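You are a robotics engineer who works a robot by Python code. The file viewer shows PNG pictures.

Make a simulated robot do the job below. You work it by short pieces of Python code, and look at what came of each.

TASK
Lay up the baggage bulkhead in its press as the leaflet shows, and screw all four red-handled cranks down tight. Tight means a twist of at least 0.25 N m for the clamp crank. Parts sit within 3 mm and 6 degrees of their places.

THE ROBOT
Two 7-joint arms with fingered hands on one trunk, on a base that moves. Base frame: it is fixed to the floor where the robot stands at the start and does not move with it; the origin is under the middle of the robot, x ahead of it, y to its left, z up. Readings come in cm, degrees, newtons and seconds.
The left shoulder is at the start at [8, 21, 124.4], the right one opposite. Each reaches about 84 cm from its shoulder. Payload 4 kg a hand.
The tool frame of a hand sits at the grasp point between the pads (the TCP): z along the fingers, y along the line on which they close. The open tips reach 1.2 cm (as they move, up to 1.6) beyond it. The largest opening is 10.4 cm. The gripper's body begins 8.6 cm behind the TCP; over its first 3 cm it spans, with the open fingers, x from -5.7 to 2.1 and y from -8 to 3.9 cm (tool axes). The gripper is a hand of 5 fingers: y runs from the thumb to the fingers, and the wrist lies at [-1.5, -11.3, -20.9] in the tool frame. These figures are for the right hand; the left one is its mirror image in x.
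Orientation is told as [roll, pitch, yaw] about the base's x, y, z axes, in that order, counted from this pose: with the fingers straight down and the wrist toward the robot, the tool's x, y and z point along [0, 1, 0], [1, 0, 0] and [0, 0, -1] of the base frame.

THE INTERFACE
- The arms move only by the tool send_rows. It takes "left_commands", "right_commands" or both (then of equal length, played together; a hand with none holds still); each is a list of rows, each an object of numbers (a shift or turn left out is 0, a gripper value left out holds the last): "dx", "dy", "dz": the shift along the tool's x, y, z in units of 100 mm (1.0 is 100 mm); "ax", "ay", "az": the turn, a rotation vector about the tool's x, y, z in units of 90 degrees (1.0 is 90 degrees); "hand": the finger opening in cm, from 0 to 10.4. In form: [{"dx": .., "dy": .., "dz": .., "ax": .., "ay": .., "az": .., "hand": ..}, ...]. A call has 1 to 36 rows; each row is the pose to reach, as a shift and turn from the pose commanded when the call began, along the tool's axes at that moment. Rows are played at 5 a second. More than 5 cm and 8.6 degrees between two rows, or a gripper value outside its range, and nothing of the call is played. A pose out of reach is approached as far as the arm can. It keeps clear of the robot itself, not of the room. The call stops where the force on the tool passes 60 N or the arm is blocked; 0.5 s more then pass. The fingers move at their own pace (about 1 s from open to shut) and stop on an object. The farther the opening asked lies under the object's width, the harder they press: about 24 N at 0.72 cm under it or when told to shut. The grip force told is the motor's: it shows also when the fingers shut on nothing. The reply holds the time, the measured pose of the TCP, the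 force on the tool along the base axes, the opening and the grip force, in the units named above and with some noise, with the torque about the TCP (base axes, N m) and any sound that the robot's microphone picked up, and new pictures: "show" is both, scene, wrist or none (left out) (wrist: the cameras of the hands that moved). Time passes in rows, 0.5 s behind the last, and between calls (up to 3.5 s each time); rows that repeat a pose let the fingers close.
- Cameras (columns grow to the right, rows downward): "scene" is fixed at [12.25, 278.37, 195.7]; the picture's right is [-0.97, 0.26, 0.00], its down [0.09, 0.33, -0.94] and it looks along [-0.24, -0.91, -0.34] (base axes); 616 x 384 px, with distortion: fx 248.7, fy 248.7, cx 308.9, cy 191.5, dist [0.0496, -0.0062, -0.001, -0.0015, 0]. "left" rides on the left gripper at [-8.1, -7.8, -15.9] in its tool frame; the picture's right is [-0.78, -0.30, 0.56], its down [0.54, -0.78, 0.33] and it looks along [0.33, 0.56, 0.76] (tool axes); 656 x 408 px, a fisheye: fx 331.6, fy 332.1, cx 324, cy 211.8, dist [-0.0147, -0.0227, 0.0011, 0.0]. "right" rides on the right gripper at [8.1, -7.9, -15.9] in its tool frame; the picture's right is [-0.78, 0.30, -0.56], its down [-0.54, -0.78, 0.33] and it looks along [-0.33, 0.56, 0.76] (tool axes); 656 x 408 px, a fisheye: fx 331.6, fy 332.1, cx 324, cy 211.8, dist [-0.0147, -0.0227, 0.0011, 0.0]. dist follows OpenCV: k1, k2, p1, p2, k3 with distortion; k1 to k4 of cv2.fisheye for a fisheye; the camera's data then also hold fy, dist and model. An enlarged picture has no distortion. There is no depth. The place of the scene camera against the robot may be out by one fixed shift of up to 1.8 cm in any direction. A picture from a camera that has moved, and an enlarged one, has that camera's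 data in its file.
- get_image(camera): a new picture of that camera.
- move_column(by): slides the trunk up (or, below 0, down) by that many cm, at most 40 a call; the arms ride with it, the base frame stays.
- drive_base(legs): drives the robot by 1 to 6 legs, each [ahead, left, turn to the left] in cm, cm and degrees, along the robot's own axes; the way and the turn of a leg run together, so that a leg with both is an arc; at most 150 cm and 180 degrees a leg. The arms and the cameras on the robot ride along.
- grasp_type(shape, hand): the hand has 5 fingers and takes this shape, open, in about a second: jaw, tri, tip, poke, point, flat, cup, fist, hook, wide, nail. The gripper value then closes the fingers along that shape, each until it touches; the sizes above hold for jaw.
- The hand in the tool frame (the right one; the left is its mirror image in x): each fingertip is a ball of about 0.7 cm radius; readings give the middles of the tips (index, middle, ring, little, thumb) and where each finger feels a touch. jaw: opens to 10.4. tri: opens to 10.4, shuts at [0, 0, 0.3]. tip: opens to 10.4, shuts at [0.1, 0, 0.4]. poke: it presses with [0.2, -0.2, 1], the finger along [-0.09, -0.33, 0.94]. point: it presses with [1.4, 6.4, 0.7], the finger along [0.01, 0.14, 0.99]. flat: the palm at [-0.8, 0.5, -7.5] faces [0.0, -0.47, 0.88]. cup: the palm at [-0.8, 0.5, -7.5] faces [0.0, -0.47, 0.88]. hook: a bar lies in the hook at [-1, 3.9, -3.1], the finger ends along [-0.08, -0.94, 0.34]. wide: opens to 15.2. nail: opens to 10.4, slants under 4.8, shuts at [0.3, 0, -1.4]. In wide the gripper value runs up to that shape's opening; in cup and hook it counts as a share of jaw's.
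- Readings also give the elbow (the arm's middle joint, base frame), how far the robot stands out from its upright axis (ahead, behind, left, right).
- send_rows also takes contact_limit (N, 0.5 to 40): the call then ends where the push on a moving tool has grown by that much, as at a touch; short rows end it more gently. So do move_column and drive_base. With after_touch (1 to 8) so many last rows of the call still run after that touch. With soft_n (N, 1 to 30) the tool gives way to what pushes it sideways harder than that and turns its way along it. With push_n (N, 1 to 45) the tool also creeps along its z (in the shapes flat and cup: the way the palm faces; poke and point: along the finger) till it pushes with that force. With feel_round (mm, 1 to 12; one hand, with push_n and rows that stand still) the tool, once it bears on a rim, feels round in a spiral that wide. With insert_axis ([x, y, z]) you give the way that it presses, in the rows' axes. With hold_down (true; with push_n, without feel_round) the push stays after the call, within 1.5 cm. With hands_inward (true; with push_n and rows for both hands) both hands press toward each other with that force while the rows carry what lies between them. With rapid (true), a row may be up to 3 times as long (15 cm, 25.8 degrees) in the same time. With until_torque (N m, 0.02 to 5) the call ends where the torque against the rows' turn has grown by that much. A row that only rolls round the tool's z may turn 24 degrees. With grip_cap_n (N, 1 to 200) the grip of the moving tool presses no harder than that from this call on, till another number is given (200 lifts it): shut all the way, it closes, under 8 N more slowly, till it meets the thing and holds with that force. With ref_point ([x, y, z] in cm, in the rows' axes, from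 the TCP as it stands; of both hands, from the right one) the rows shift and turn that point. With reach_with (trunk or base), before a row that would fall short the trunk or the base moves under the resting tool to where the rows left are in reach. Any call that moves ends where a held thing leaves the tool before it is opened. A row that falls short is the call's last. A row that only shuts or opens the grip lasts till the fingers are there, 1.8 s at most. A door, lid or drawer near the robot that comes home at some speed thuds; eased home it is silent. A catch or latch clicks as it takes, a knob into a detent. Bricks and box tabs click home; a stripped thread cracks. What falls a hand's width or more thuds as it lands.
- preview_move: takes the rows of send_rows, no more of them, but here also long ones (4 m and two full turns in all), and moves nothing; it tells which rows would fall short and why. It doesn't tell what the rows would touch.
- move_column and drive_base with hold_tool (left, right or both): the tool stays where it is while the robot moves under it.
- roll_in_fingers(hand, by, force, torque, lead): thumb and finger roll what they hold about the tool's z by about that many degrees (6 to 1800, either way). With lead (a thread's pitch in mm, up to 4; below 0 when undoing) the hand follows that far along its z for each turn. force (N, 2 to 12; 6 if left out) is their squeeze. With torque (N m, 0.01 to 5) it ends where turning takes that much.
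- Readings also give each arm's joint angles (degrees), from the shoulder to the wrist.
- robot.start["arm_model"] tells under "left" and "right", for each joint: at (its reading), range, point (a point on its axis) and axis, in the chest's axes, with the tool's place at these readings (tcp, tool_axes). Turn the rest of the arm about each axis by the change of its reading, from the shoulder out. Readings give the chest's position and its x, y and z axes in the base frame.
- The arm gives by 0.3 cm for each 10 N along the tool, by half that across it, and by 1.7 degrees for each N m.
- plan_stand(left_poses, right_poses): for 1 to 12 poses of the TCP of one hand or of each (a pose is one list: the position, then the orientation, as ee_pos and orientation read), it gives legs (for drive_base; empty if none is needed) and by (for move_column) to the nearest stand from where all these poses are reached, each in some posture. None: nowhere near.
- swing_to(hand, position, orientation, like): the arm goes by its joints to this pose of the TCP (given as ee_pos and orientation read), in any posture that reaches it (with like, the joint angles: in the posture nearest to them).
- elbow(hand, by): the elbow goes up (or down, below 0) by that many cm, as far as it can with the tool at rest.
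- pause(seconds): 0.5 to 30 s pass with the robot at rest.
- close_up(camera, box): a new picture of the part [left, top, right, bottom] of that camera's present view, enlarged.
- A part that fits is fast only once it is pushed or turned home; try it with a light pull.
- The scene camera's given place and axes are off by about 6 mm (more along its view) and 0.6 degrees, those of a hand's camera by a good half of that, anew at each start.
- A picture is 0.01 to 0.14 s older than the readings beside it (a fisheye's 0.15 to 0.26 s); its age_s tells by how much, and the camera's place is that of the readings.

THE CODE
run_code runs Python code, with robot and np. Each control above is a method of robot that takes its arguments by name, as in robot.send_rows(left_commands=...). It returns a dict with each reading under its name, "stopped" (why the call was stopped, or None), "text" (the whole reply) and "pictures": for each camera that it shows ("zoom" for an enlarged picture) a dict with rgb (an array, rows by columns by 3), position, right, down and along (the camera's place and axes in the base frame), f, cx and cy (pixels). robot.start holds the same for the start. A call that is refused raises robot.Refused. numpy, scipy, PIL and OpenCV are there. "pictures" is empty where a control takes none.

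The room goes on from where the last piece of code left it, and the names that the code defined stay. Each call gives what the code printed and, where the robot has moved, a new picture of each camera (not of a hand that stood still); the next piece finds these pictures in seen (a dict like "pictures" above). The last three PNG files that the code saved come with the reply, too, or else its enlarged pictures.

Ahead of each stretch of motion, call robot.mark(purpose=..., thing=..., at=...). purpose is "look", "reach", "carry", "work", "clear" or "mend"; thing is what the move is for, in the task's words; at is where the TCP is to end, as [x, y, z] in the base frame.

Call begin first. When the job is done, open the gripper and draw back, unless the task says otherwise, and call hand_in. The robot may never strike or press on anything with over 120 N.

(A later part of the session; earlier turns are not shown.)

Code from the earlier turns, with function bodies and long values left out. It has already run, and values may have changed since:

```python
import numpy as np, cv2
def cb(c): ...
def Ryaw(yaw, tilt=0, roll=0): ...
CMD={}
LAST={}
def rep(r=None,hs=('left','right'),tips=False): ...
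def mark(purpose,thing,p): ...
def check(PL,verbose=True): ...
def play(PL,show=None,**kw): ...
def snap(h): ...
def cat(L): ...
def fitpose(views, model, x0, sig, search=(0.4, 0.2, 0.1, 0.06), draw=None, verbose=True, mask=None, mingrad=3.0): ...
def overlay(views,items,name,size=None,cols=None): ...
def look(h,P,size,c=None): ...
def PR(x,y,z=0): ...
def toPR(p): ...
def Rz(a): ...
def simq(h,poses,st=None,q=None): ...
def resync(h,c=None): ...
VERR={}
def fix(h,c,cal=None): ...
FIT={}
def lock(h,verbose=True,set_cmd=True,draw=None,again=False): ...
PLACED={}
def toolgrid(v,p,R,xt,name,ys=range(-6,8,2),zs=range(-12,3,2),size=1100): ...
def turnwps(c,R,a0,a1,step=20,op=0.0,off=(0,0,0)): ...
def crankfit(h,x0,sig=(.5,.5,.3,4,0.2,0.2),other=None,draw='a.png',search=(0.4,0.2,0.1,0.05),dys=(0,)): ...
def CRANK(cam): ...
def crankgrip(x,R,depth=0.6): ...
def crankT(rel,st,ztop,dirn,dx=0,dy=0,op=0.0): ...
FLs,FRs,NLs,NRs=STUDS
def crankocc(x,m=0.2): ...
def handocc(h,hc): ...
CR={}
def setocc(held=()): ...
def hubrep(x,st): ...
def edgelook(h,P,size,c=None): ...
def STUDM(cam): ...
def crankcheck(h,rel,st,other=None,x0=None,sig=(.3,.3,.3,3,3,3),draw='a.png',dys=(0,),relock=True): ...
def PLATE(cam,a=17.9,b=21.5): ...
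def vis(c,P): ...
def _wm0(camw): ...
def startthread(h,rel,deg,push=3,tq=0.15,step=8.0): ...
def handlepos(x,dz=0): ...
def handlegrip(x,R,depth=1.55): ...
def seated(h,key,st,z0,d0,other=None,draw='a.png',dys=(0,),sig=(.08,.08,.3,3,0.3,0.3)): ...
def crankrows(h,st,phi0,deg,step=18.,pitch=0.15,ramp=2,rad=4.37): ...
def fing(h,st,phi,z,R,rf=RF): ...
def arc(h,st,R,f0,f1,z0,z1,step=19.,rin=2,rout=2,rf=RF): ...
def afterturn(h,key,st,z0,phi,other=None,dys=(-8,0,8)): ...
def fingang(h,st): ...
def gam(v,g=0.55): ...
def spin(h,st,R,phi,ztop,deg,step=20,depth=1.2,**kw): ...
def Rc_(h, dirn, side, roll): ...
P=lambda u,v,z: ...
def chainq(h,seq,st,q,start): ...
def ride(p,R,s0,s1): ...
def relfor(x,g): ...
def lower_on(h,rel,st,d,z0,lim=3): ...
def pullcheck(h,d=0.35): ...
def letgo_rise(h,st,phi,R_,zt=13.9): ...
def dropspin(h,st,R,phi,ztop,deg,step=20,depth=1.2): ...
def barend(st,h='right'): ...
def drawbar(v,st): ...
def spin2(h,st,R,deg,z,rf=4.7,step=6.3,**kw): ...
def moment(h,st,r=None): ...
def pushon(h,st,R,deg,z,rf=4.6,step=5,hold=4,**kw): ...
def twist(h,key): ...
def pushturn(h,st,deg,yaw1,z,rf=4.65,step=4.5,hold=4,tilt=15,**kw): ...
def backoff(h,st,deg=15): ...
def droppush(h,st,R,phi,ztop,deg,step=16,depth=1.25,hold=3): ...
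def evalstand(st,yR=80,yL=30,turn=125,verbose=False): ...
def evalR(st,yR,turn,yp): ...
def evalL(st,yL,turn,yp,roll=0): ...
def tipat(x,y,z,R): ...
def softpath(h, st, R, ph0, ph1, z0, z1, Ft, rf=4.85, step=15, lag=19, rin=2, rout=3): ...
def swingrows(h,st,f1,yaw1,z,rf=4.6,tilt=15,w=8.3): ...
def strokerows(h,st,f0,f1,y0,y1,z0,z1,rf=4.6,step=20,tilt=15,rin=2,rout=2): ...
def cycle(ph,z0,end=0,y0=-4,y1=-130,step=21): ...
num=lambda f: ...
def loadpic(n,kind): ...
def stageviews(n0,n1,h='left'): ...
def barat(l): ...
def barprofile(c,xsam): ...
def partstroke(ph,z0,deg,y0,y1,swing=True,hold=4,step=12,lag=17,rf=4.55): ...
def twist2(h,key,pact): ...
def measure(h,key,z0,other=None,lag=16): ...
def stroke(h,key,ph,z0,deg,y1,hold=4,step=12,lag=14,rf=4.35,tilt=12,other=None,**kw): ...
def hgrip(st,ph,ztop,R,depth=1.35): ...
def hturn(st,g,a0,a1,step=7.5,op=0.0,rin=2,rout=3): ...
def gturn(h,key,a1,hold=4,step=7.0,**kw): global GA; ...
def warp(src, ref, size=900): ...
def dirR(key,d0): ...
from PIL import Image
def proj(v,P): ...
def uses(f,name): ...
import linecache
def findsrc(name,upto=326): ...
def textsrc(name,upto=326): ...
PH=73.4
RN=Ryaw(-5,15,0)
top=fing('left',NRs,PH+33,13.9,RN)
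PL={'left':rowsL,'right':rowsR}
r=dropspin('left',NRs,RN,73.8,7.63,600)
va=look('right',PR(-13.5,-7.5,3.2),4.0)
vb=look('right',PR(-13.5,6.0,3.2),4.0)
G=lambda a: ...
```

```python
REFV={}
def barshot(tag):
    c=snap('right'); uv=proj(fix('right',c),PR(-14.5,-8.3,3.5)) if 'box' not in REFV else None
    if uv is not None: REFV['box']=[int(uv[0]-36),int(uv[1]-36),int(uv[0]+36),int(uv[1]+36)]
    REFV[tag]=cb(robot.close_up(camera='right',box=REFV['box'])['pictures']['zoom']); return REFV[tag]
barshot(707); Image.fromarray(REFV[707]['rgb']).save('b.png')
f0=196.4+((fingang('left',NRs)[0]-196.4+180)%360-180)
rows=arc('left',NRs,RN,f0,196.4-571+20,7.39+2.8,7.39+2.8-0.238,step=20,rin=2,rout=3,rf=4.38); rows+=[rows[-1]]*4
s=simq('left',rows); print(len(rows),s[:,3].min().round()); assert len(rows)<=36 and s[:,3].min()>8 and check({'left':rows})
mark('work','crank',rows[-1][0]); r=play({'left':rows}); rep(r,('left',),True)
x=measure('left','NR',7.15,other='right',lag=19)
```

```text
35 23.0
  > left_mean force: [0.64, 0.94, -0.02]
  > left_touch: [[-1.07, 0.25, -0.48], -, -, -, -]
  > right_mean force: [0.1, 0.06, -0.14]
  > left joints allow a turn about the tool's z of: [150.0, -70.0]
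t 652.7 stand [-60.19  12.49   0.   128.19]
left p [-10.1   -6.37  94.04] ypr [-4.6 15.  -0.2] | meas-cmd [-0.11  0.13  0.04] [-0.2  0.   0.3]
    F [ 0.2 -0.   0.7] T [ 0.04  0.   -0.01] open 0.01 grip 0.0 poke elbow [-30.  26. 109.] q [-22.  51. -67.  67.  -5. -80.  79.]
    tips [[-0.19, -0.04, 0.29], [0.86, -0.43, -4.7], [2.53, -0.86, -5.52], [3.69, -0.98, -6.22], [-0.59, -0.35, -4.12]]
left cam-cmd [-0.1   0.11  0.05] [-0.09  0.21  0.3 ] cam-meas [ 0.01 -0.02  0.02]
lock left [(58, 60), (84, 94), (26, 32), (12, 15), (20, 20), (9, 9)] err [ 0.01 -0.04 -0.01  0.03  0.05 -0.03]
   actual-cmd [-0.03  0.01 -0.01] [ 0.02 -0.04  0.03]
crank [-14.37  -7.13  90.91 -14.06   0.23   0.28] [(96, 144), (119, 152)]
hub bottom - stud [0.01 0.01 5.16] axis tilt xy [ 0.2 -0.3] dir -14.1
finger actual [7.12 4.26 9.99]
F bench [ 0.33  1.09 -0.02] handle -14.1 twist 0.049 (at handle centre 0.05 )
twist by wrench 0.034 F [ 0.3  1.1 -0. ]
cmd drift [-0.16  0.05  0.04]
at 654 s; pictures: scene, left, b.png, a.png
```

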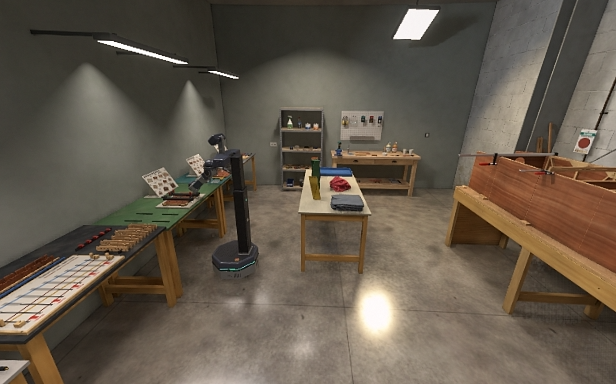

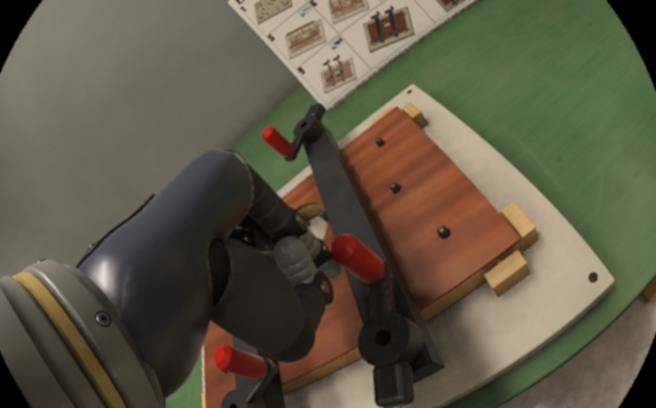

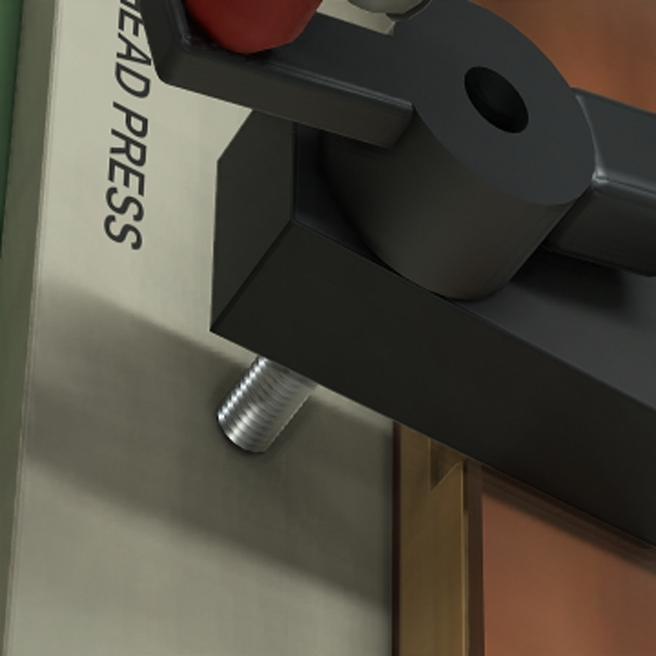

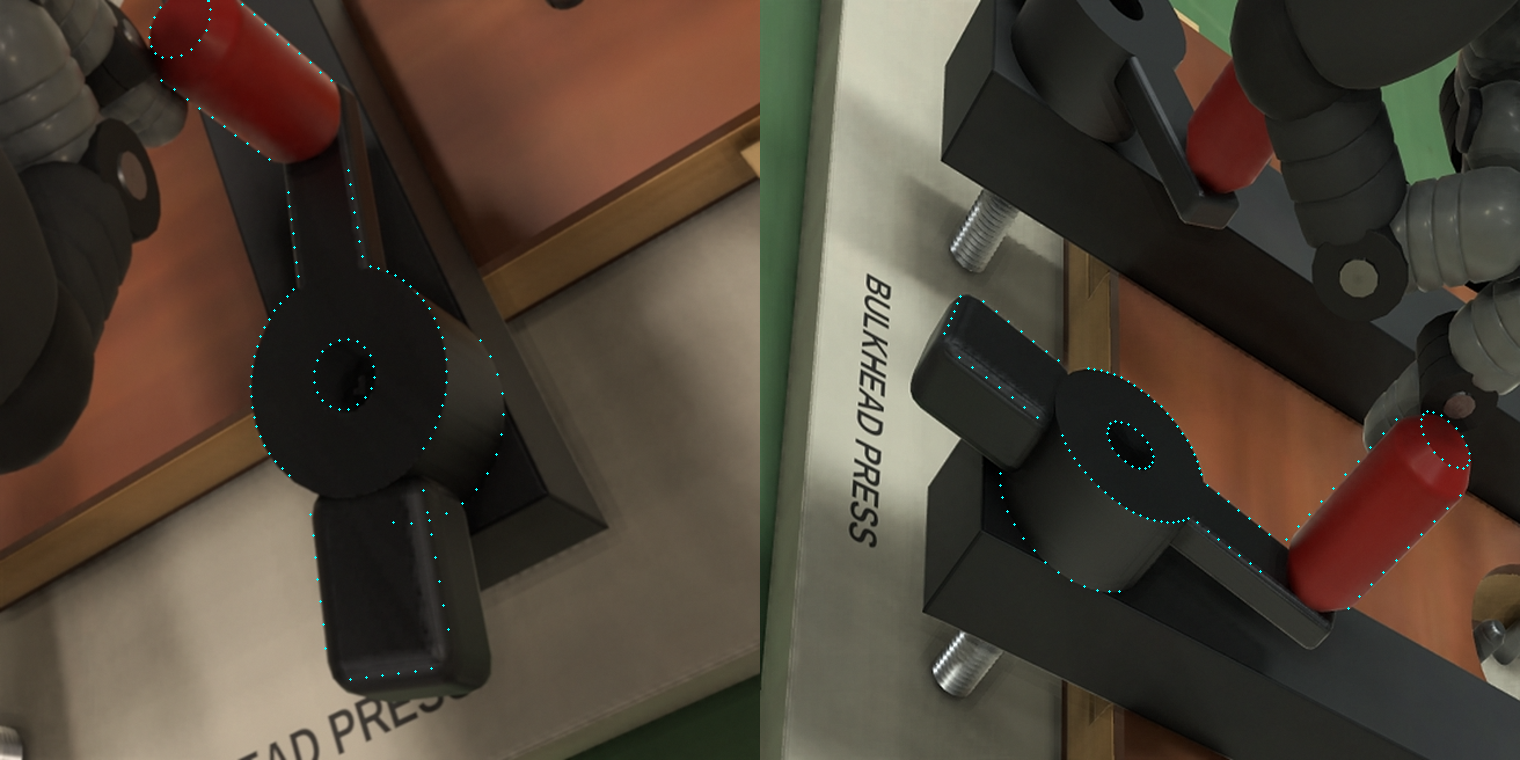

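```python
barshot(1278); LOG={1278:0.045}
x=stroke('left','NR',-14.1,7.16,125,-55,step=11,lag=18,rf=4.35,tilt=13,other='right')
barshot(1403)
Image.fromarray(np.hstack([G(REFV[k]['rgb']) for k in (707,1278,1403)])).save('b.png')
```

```text
18 38.0 0.0 109.0 [-29.  33. 109.  68.   0.  -7.  52. -77.  77.  26. -47.  33.]
Traceback (most recent call last):
  File "code344", line 2, in <module>
    x=stroke('left','NR',-14.1,7.16,125,-55,step=11,lag=18,rf=4.35,tilt=13,other='right')
  File "code308", line 17, in stroke
    mark('work','crank',rows[-1][0]); r=play({h:rows},**kw); rep(r,(h,),True)
                                        ~~~~^^^^^^^^^^^^^^^
AttributeError: 'dict' object has no attribute 'append'
at 658 s; pictures: scene, left, 3749_zoom.png
```

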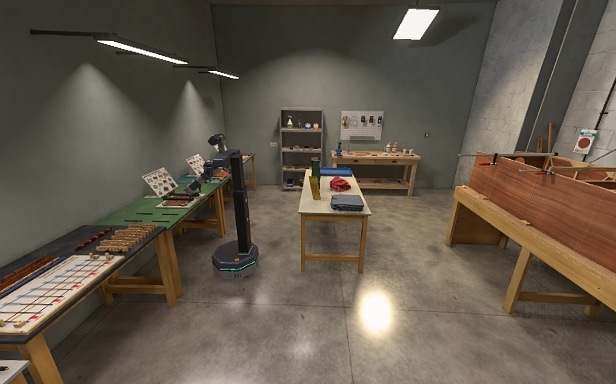

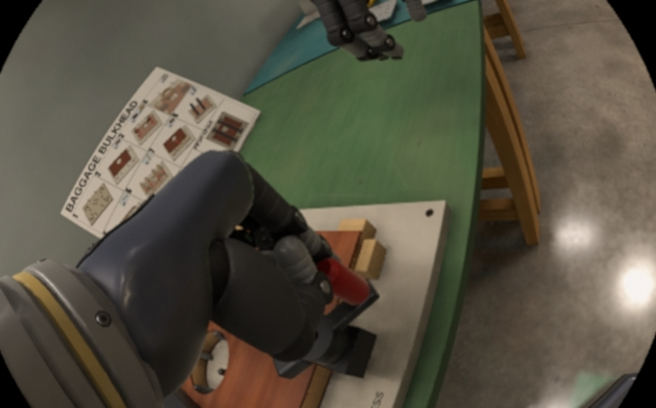

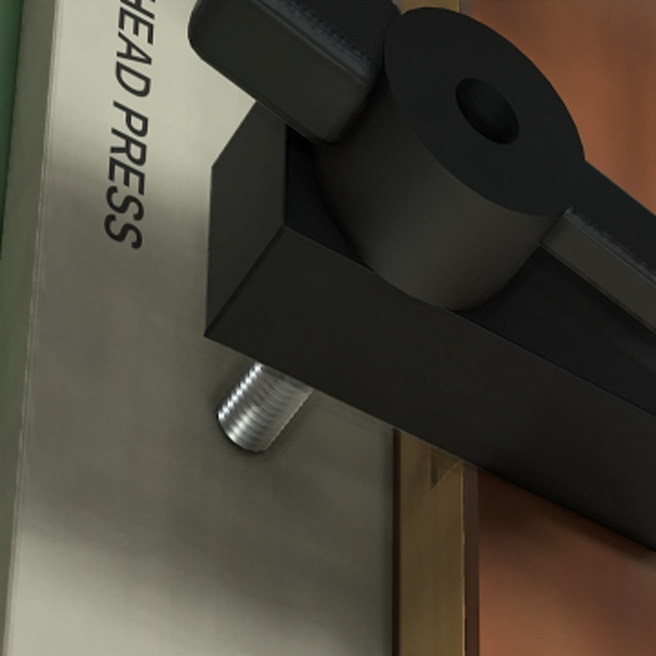

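```python
print(textsrc('upd')[1]); LOG=[]; TW={1278:0.045}
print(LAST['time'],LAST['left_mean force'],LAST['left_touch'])
CMD['left']=fing('left',NRs,-14.1-125+18,7.16+2.7-0.052,Ryaw(-55,13,0),4.35)
rep(None,('left',),True)
x=measure('left','NR',7.11,other='right',lag=18)
barshot(1403)
Image.fromarray(np.hstack([G(REFV[k]['rgb']) for k in (707,1278,1403)])).save('b.png')
```

```text
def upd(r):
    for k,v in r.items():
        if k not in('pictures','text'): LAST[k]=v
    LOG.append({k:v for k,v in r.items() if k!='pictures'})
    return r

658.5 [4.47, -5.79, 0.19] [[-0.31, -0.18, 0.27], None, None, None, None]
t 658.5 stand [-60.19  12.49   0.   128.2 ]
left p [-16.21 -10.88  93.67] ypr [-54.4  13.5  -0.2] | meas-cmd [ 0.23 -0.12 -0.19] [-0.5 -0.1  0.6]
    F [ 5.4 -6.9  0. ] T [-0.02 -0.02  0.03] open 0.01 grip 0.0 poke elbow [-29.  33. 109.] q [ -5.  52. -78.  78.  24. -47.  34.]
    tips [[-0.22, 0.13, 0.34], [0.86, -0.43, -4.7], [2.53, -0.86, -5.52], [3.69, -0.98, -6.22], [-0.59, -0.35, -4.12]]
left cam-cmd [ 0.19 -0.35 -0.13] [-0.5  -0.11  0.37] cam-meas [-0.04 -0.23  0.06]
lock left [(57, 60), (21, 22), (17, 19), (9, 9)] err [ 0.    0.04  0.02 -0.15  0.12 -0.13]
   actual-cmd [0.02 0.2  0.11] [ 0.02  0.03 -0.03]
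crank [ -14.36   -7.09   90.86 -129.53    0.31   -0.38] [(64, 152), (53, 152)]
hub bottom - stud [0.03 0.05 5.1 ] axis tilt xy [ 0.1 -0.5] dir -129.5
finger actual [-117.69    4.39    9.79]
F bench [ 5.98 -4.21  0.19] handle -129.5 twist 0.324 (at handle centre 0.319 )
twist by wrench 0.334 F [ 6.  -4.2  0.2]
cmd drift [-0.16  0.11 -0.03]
at 658 s; pictures: a.png, b.png
```

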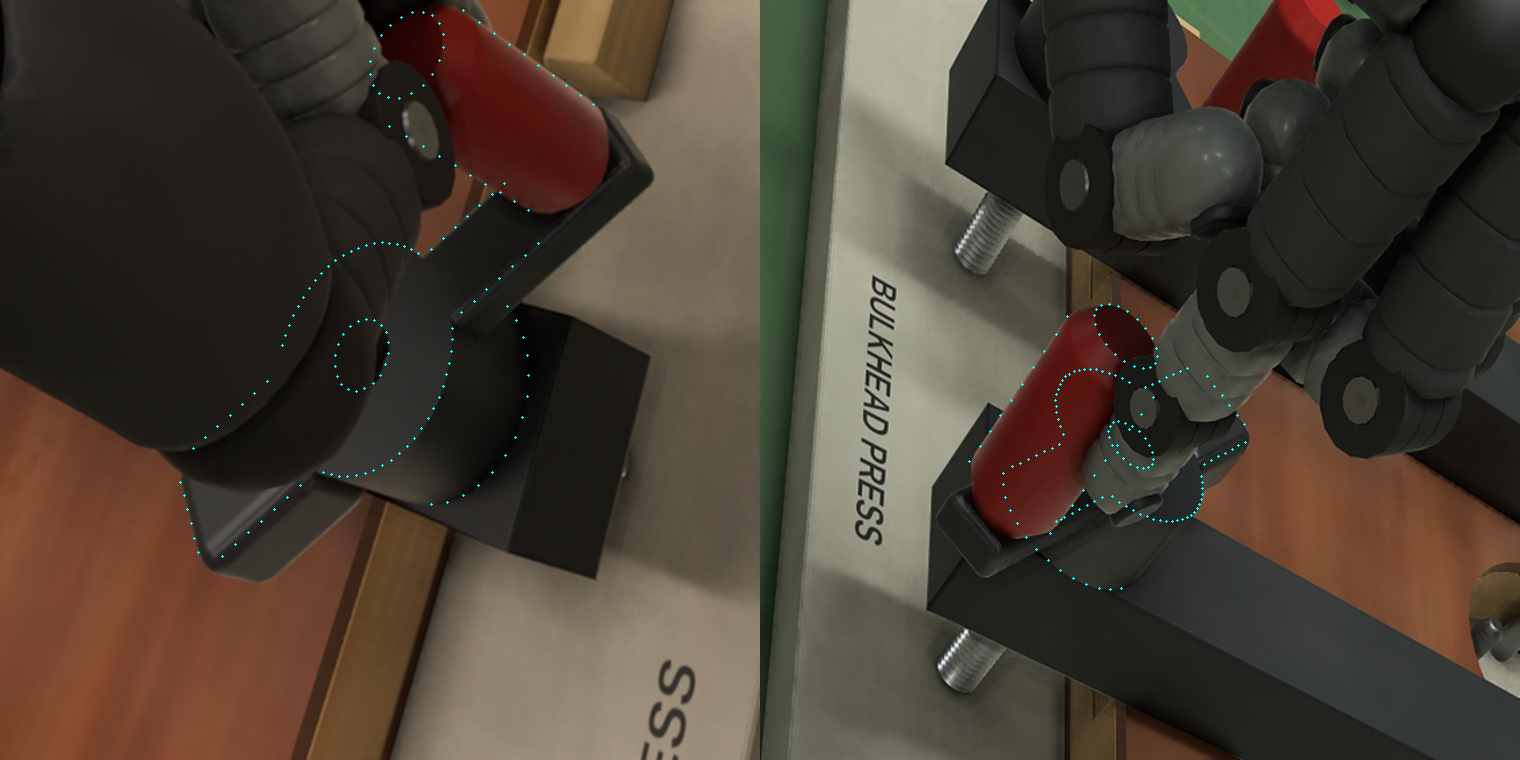

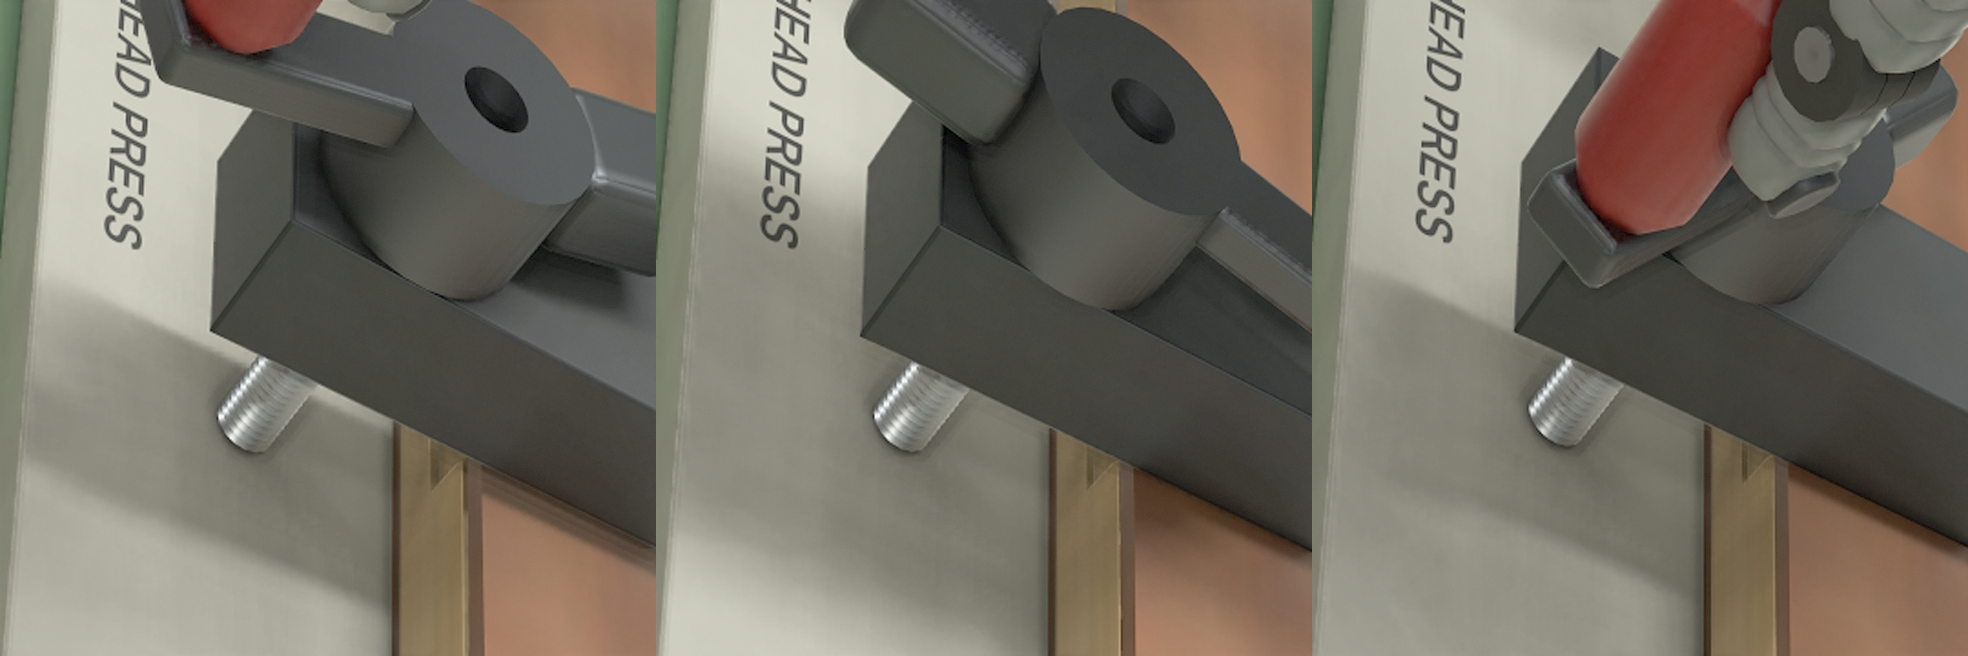

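```python
TW[1393]=0.33; print(fingang('left',NRs))
lagn=fingang('left',NRs)[0]+129.5
x=stroke('left','NR',-129.5,7.10,36,-78,step=5.5,lag=lagn,rf=4.35,tilt=13,other='right')
barshot(1430)
```

```text
(np.float64(-123.66413690258831), np.float64(4.347892391874979), np.float64(9.779458506954839))
13 60.0 0.0 110.0 [-27.  36. 113.  60.   0.   2.  59. -87.  76.  65. -36.  -6.]
  > left_mean force: [0.53, -13.13, 0.15]
  > left_touch: [[-0.33, -0.43, -0.03], -, -, -, -]
  > right_mean force: [-0.08, -0.13, 0.08]
  > left joints allow a turn about the tool's z of: [100.0, -180.0]
t 661.3 stand [-60.19  12.49   0.   128.12]
left p [-18.08  -9.16  93.75] ypr [-78.2  13.6   0.2] | meas-cmd [ 0.17 -0.53 -0.08] [-0.5 -0.3 -0.2]
    F [  4.4 -11.7   0.1] T [-0.01 -0.    0.06] open 0.01 grip 0.1 poke elbow [-26.  37. 113.] q [  3.  60. -88.  77.  64. -35.  -6.]
    tips [[-0.3, -0.3, 0.16], [0.86, -0.43, -4.7], [2.53, -0.86, -5.52], [3.69, -0.98, -6.22], [-0.59, -0.35, -4.12]]
left cam-cmd [ 0.26 -0.52  0.  ] [-0.54 -0.29 -0.07] cam-meas [0.1  0.   0.08]
lock left [(30, 39), (7, 9), (10, 10)] err [ 0.23 -0.01  0.38  0.01  0.03 -0.21]
   actual-cmd [-0.1   0.09  0.15] [-0.01 -0.25 -0.37]
crank [ -14.35   -7.11   90.83 -167.82   -0.27   -0.15] [(38, 152), (98, 152)]
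hub bottom - stud [0.03 0.03 5.07] axis tilt xy [ 0.3 -0.1] dir -167.8
finger actual [-153.51    4.37    9.93]
F bench [  4.39 -12.39   0.15] handle -167.8 twist 0.584 (at handle centre 0.57 )
twist by wrench 0.602 F [  4.4 -12.4   0.1]
cmd drift [-0.11  0.33  0.14]
at 661 s; pictures: scene, left, a.png
```

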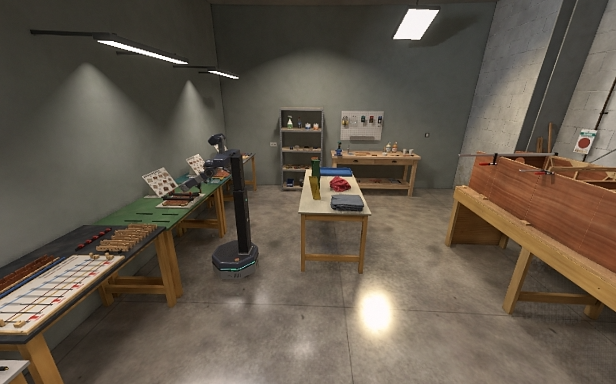

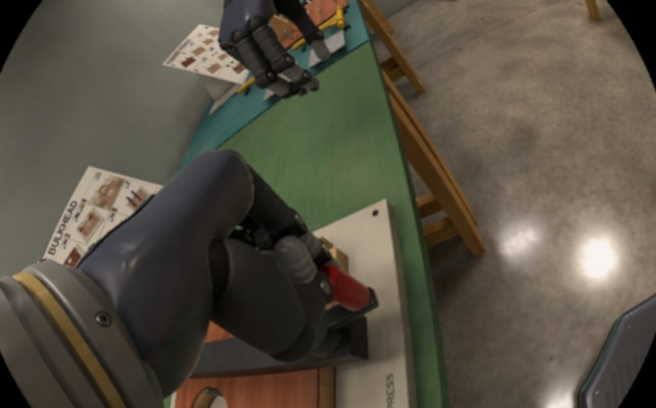

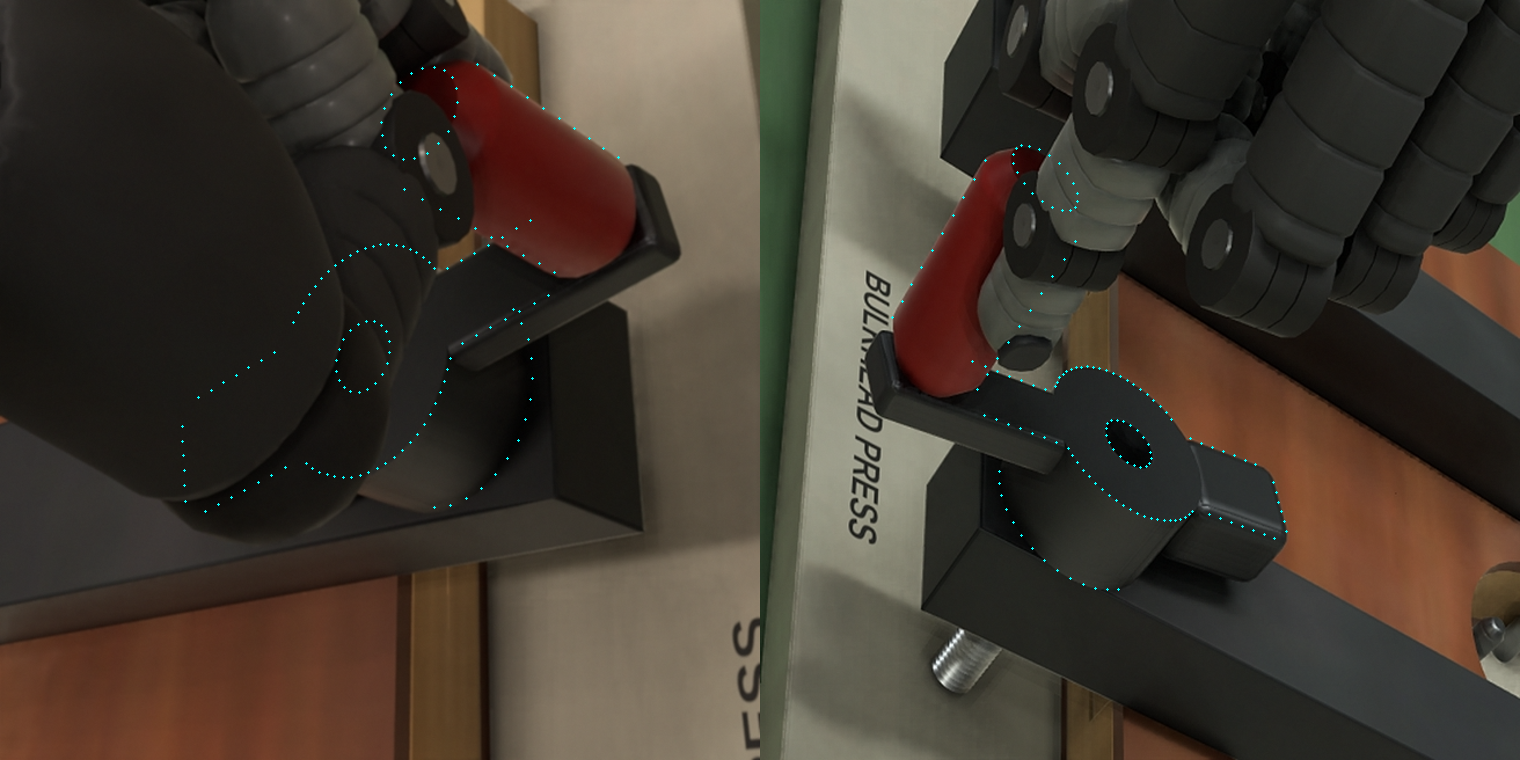

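```python
TW[1431]=0.59
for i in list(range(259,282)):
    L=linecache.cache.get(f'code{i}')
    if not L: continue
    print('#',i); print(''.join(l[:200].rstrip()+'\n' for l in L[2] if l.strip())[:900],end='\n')
```

```text
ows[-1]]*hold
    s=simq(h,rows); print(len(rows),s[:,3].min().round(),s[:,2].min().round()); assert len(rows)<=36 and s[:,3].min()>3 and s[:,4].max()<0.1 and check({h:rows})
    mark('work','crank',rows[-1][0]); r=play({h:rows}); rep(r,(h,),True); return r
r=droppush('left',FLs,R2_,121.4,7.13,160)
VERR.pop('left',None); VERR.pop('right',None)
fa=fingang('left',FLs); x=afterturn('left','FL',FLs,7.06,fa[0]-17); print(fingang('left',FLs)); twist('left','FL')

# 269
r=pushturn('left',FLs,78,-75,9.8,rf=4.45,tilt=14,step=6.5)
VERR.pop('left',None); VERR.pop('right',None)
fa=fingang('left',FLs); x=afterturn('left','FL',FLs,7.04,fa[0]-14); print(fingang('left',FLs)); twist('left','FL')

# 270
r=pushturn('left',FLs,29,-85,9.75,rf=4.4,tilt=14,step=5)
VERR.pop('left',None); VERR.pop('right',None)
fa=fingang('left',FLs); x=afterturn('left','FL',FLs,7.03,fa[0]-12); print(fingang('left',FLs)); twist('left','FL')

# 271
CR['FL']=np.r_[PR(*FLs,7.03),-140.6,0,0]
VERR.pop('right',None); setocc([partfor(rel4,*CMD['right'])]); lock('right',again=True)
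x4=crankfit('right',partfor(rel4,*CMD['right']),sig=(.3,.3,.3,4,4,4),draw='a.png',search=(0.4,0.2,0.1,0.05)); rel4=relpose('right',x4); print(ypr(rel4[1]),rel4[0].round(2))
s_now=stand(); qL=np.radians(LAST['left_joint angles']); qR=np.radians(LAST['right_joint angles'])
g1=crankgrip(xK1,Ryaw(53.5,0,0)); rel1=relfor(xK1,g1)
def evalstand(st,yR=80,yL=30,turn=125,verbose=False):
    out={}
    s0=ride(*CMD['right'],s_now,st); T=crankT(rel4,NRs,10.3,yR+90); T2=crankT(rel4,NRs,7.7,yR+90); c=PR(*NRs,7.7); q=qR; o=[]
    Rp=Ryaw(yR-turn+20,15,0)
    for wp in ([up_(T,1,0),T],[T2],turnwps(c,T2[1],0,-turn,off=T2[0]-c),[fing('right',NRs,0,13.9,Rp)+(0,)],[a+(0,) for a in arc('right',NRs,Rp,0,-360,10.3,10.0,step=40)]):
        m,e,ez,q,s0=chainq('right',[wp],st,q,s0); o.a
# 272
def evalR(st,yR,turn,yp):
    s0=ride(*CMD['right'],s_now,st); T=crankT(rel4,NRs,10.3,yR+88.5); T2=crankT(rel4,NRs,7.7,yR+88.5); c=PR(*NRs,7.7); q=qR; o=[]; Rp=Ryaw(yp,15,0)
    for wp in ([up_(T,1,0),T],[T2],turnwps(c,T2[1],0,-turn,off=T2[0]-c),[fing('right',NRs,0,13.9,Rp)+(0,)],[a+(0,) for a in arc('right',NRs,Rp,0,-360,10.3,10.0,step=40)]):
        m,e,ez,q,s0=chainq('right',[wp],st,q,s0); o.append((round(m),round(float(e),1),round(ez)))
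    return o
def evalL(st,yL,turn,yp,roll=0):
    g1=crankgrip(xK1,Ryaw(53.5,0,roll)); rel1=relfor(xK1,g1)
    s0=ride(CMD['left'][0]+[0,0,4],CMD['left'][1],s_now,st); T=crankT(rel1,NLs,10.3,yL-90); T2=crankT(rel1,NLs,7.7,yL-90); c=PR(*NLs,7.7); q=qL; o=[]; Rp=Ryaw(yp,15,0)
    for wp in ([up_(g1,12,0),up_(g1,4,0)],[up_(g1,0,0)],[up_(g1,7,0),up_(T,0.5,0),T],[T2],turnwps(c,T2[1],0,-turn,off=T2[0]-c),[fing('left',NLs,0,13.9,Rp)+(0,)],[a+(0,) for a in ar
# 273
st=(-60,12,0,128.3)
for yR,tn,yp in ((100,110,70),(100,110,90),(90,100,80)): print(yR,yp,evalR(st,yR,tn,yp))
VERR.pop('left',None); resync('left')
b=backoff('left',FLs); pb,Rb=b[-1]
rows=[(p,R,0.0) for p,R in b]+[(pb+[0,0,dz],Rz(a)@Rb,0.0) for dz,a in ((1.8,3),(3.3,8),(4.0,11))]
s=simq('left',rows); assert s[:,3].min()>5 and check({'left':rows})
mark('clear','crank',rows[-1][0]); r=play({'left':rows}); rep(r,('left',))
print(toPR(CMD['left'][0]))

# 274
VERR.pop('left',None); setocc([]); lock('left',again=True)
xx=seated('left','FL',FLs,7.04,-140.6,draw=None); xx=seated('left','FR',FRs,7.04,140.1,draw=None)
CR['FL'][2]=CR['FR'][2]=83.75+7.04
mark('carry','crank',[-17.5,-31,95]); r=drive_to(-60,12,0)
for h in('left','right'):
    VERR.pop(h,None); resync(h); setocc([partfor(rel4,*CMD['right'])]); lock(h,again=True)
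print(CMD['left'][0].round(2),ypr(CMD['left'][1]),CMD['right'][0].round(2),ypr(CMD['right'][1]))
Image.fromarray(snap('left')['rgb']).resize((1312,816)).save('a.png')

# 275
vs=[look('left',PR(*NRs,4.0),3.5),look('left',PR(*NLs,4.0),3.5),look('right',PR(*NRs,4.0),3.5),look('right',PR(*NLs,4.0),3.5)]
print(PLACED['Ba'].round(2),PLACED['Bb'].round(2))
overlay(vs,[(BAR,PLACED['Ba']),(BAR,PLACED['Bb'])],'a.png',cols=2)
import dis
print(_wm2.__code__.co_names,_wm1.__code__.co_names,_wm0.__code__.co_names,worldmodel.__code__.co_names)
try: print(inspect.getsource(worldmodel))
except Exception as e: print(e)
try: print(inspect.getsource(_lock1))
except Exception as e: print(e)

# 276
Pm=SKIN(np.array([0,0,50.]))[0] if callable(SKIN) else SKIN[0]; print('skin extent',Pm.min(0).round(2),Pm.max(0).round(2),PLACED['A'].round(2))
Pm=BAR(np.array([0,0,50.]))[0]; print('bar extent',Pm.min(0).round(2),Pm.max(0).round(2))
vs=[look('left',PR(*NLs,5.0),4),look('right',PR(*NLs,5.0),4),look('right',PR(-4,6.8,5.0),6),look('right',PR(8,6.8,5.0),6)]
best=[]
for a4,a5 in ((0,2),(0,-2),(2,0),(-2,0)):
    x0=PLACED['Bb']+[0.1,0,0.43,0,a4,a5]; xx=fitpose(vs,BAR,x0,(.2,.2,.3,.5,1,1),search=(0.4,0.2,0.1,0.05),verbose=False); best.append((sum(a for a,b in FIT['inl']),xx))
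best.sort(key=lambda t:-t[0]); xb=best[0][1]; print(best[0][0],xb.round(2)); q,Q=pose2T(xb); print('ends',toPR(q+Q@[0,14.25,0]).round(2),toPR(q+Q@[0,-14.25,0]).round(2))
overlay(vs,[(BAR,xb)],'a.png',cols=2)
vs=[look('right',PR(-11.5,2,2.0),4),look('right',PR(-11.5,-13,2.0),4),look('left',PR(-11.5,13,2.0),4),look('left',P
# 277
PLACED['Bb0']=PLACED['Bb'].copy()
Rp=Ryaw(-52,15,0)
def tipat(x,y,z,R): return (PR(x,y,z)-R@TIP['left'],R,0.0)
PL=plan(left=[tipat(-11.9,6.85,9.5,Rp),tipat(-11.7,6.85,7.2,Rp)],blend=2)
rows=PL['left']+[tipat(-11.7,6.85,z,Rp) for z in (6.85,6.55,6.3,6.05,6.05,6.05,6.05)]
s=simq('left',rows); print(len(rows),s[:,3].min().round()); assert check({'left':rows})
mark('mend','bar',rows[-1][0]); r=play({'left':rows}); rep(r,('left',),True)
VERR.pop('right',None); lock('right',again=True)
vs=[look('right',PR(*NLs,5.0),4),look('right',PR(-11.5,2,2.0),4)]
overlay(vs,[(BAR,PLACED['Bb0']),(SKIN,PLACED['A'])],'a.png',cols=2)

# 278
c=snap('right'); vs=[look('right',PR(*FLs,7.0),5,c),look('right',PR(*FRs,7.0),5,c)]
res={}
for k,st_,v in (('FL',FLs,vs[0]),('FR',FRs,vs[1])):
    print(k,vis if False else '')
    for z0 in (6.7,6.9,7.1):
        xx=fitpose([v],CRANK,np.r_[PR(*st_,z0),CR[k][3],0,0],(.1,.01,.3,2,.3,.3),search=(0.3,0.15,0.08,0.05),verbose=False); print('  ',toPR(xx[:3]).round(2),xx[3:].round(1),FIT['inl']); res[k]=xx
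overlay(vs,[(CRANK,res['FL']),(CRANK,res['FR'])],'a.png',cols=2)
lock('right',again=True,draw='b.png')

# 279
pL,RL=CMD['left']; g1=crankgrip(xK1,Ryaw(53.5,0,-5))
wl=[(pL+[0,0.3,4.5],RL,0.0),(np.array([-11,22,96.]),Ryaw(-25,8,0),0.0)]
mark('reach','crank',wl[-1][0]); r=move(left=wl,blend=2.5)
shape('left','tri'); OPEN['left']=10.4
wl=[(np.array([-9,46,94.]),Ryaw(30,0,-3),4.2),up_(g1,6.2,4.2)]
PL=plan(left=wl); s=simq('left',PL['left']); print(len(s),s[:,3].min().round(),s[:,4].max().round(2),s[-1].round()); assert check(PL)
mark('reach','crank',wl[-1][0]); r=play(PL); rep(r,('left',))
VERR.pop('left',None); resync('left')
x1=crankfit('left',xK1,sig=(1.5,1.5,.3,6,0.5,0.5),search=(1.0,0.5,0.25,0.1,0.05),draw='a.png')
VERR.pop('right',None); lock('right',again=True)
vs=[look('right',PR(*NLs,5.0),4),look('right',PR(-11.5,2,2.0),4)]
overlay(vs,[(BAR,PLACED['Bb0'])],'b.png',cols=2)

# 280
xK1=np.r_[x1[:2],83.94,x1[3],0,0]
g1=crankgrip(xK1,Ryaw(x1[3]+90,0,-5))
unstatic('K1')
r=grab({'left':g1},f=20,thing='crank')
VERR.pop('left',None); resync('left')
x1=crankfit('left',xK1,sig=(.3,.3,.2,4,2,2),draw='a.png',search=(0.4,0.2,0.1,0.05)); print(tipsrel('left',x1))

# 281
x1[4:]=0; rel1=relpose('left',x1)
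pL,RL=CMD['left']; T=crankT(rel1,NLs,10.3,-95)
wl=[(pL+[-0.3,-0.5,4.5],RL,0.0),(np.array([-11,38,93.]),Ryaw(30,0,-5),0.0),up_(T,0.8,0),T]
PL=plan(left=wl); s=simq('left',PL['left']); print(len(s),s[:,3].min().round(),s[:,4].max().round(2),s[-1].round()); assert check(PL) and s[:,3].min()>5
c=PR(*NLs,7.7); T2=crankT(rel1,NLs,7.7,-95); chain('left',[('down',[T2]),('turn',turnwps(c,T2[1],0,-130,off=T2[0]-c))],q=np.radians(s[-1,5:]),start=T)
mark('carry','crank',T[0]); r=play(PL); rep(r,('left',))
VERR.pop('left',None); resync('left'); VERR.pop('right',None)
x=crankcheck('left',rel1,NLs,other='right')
at 661 s; pictures: none, as the robot has not moved
```

```python
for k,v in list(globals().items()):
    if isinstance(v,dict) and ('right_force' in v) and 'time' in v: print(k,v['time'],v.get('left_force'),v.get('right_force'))
c=snap('right'); print(toPR(np.array(c['position'])).round(1))
ims=[look('right',PR(*p),s_,c) for p,s_ in (((-11.5,-15,1.6),2.2),((-11.5,-10.5,1.6),2.2),((-11.5,-1,1.6),2.6),((-7,-17,1.6),2.4),((-1,-17,1.6),2.6),((5,-17,1.6),2.8))]
A_=[np.array(Image.fromarray(G(v['rgb'])).resize((640,640),Image.LANCZOS)) for v in ims]
Image.fromarray(np.vstack([np.hstack(A_[:3]),np.hstack(A_[3:])])).save('a.png')
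for k in PLACED: 
    try: print(k,toPR(np.array(PLACED[k][:3])).round(2),np.round(PLACED[k][3:],1))
    except Exception as e: print(k,PLACED[k])
```

```text
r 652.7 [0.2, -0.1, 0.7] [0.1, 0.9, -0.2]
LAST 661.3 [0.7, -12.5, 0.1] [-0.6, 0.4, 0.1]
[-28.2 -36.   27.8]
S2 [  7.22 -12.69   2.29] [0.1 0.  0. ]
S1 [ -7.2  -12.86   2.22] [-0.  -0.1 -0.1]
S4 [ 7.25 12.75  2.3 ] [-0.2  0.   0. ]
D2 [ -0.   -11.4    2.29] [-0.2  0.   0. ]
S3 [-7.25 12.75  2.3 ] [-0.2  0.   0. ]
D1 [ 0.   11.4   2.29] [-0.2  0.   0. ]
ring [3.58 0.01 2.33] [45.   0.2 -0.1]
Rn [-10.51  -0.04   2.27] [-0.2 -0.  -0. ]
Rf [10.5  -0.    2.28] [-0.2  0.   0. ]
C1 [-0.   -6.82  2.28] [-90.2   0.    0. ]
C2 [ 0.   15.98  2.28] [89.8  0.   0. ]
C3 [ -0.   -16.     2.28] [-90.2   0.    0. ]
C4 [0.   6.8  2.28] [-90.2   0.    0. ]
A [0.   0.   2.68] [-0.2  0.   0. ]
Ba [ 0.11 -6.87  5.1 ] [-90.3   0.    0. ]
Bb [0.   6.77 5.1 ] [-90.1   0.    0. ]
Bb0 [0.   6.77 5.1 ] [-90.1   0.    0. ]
at 661 s; pictures: a.png
```

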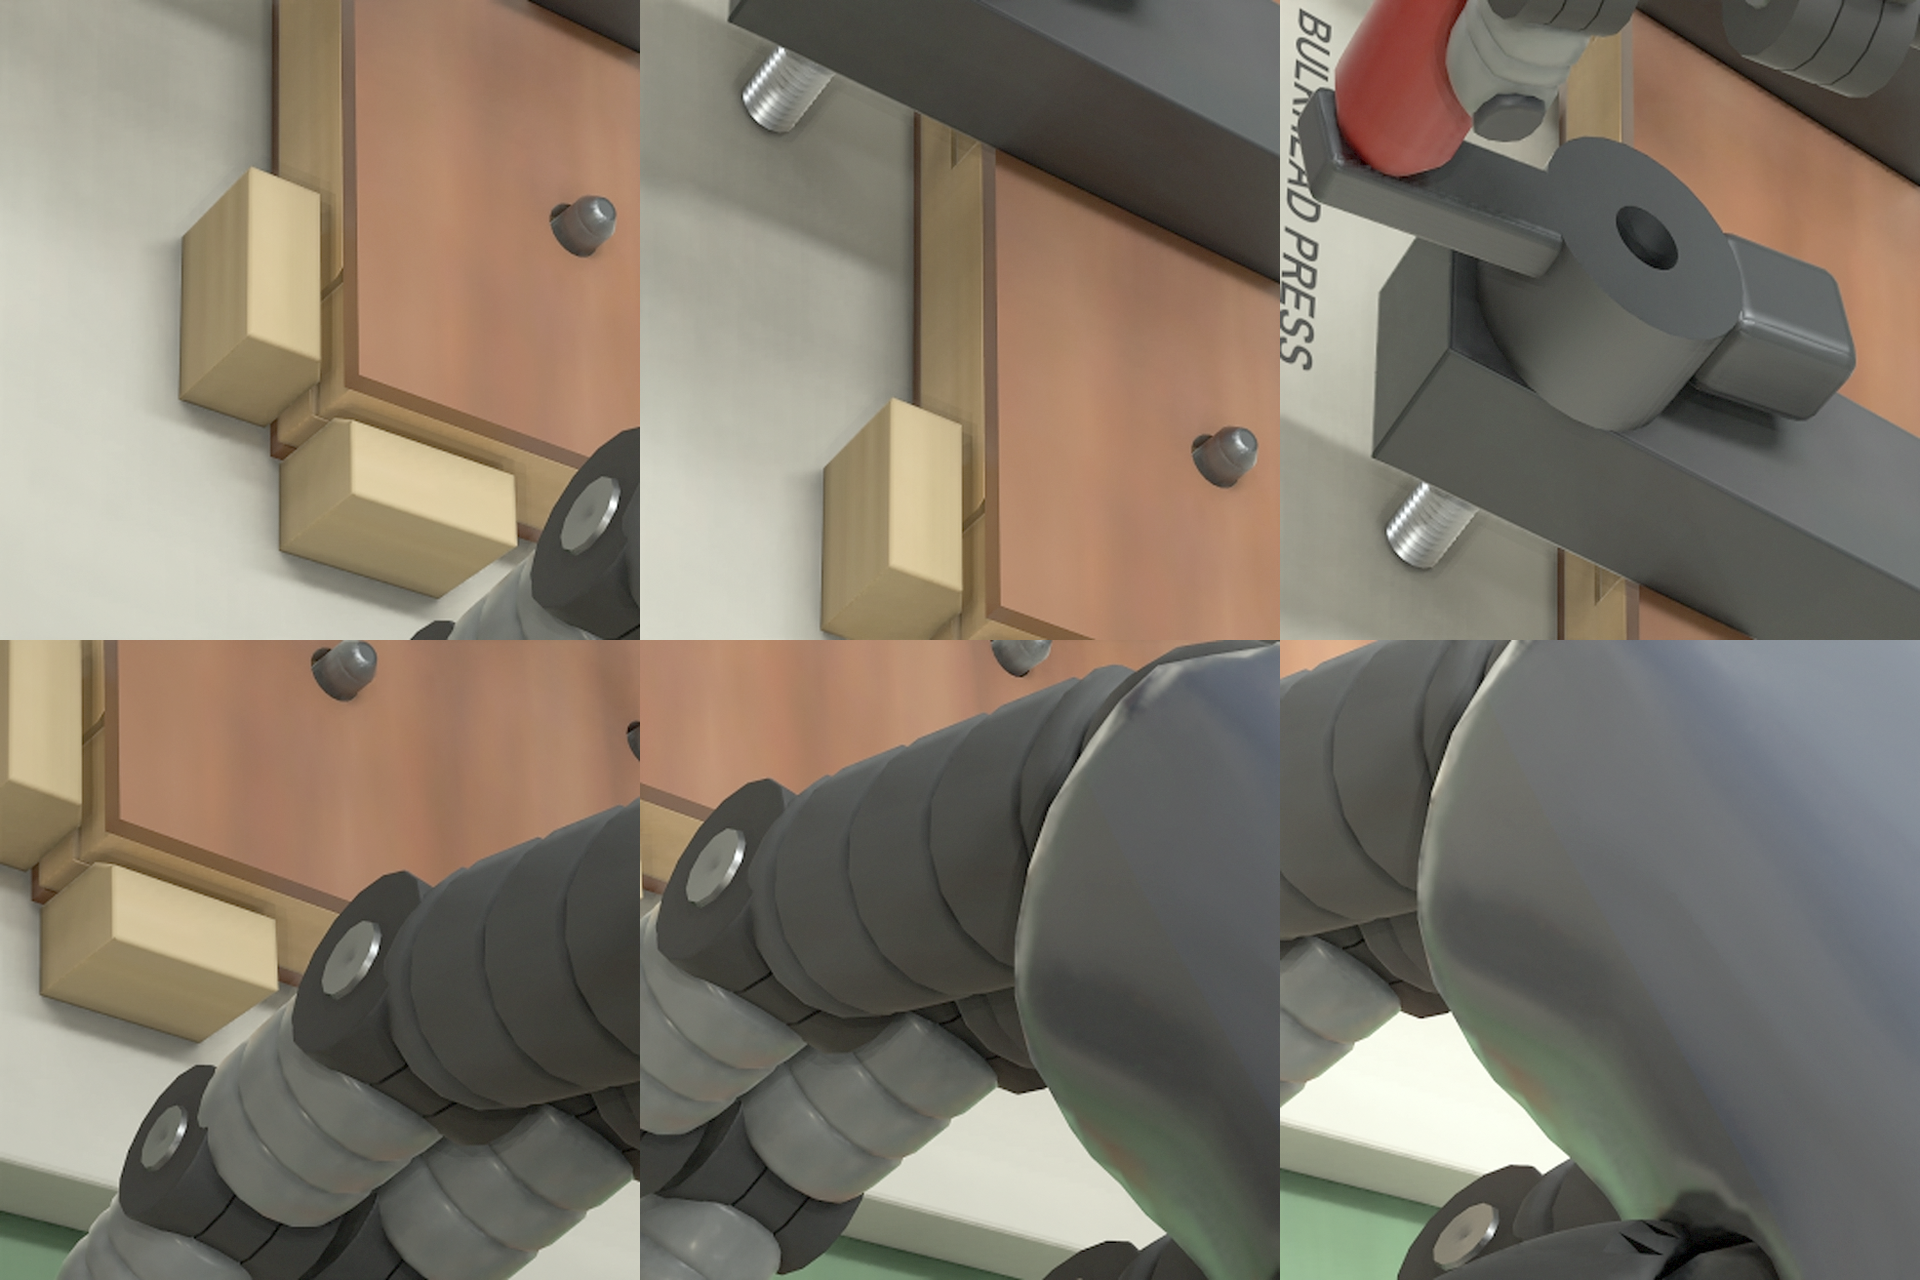

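```python
p,R=CMD['left']; c=PR(*NRs,0); c[2]=p[2]
rows=[(c+Rz(-a)@(p-c),Rz(-a)@R,0.0) for a in (1.5,3.5,5.2,6,6,6,6,6)]
print(fingang('left',NRs)); assert check({'left':rows})
mark('work','crank',rows[-1][0]); r=play({'left':rows}); rep(r,('left',),True)
nom=CMD['left']; VERR.pop('left',None); VERR.pop('right',None); resync('left'); act=CMD['left']; CMD['left']=nom
lock('right',verbose=False)
v=look('right',PR(*NRs,7.8),5); xx=fitpose([v],CRANK,np.r_[PR(*NRs,7.07),-171,0,0],(.1,.1,.2,3,.3,.3),search=(0.3,0.15,0.08,0.05),verbose=False); print(toPR(xx[:3]).round(2),xx[3:].round(1),FIT['inl'])
overlay([v],[(CRANK,xx)],'a.png'); CR['NR'][3]=xx[3]; twist('left','NR'); twist2('left','NR',act[0])
```

```text
(np.float64(-164.25852446582908), np.float64(4.348034573796422), np.float64(9.927334916205936))
  > left_mean force: [0.04, -13.63, 0.18]
  > left_touch: [[-0.32, -0.18, 0.06], -, -, -, -]
  > right_mean force: [0.23, 0.0, 0.22]
  > left joints allow a turn about the tool's z of: [90.0, 0.0]
t 662.9 stand [-60.19  12.49   0.   128.12]
left p [-18.18  -8.7   93.8 ] ypr [-83.6  13.7   0.3] | meas-cmd [ 0.28 -0.83 -0.18] [-0.7 -0.4  0.5]
    F [  3.7 -13.1   0.8] T [0.02 0.02 0.05] open 0.01 grip 0.0 poke elbow [-26.  37. 113.] q [  4.  60. -87.  75.  75. -36. -20.]
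    tips [[-0.2, 0.09, 0.3], [0.86, -0.43, -4.7], [2.53, -0.86, -5.52], [3.69, -0.98, -6.22], [-0.59, -0.35, -4.12]]
left cam-cmd [ 0.27 -1.12 -0.17] [-0.61 -0.35  0.35] cam-meas [-0.01 -0.29  0.01]
[-14.18  -6.7    7.02] [-170.9    0.1   -0.2] [(114, 152)]
F bench [  4.07 -13.01   0.18] handle -170.9 twist 0.607 (at handle centre 0.589 )
twist by wrench 0.62 F [  4.1 -13.    0.2]
at 663 s; pictures: scene, left, a.png
```

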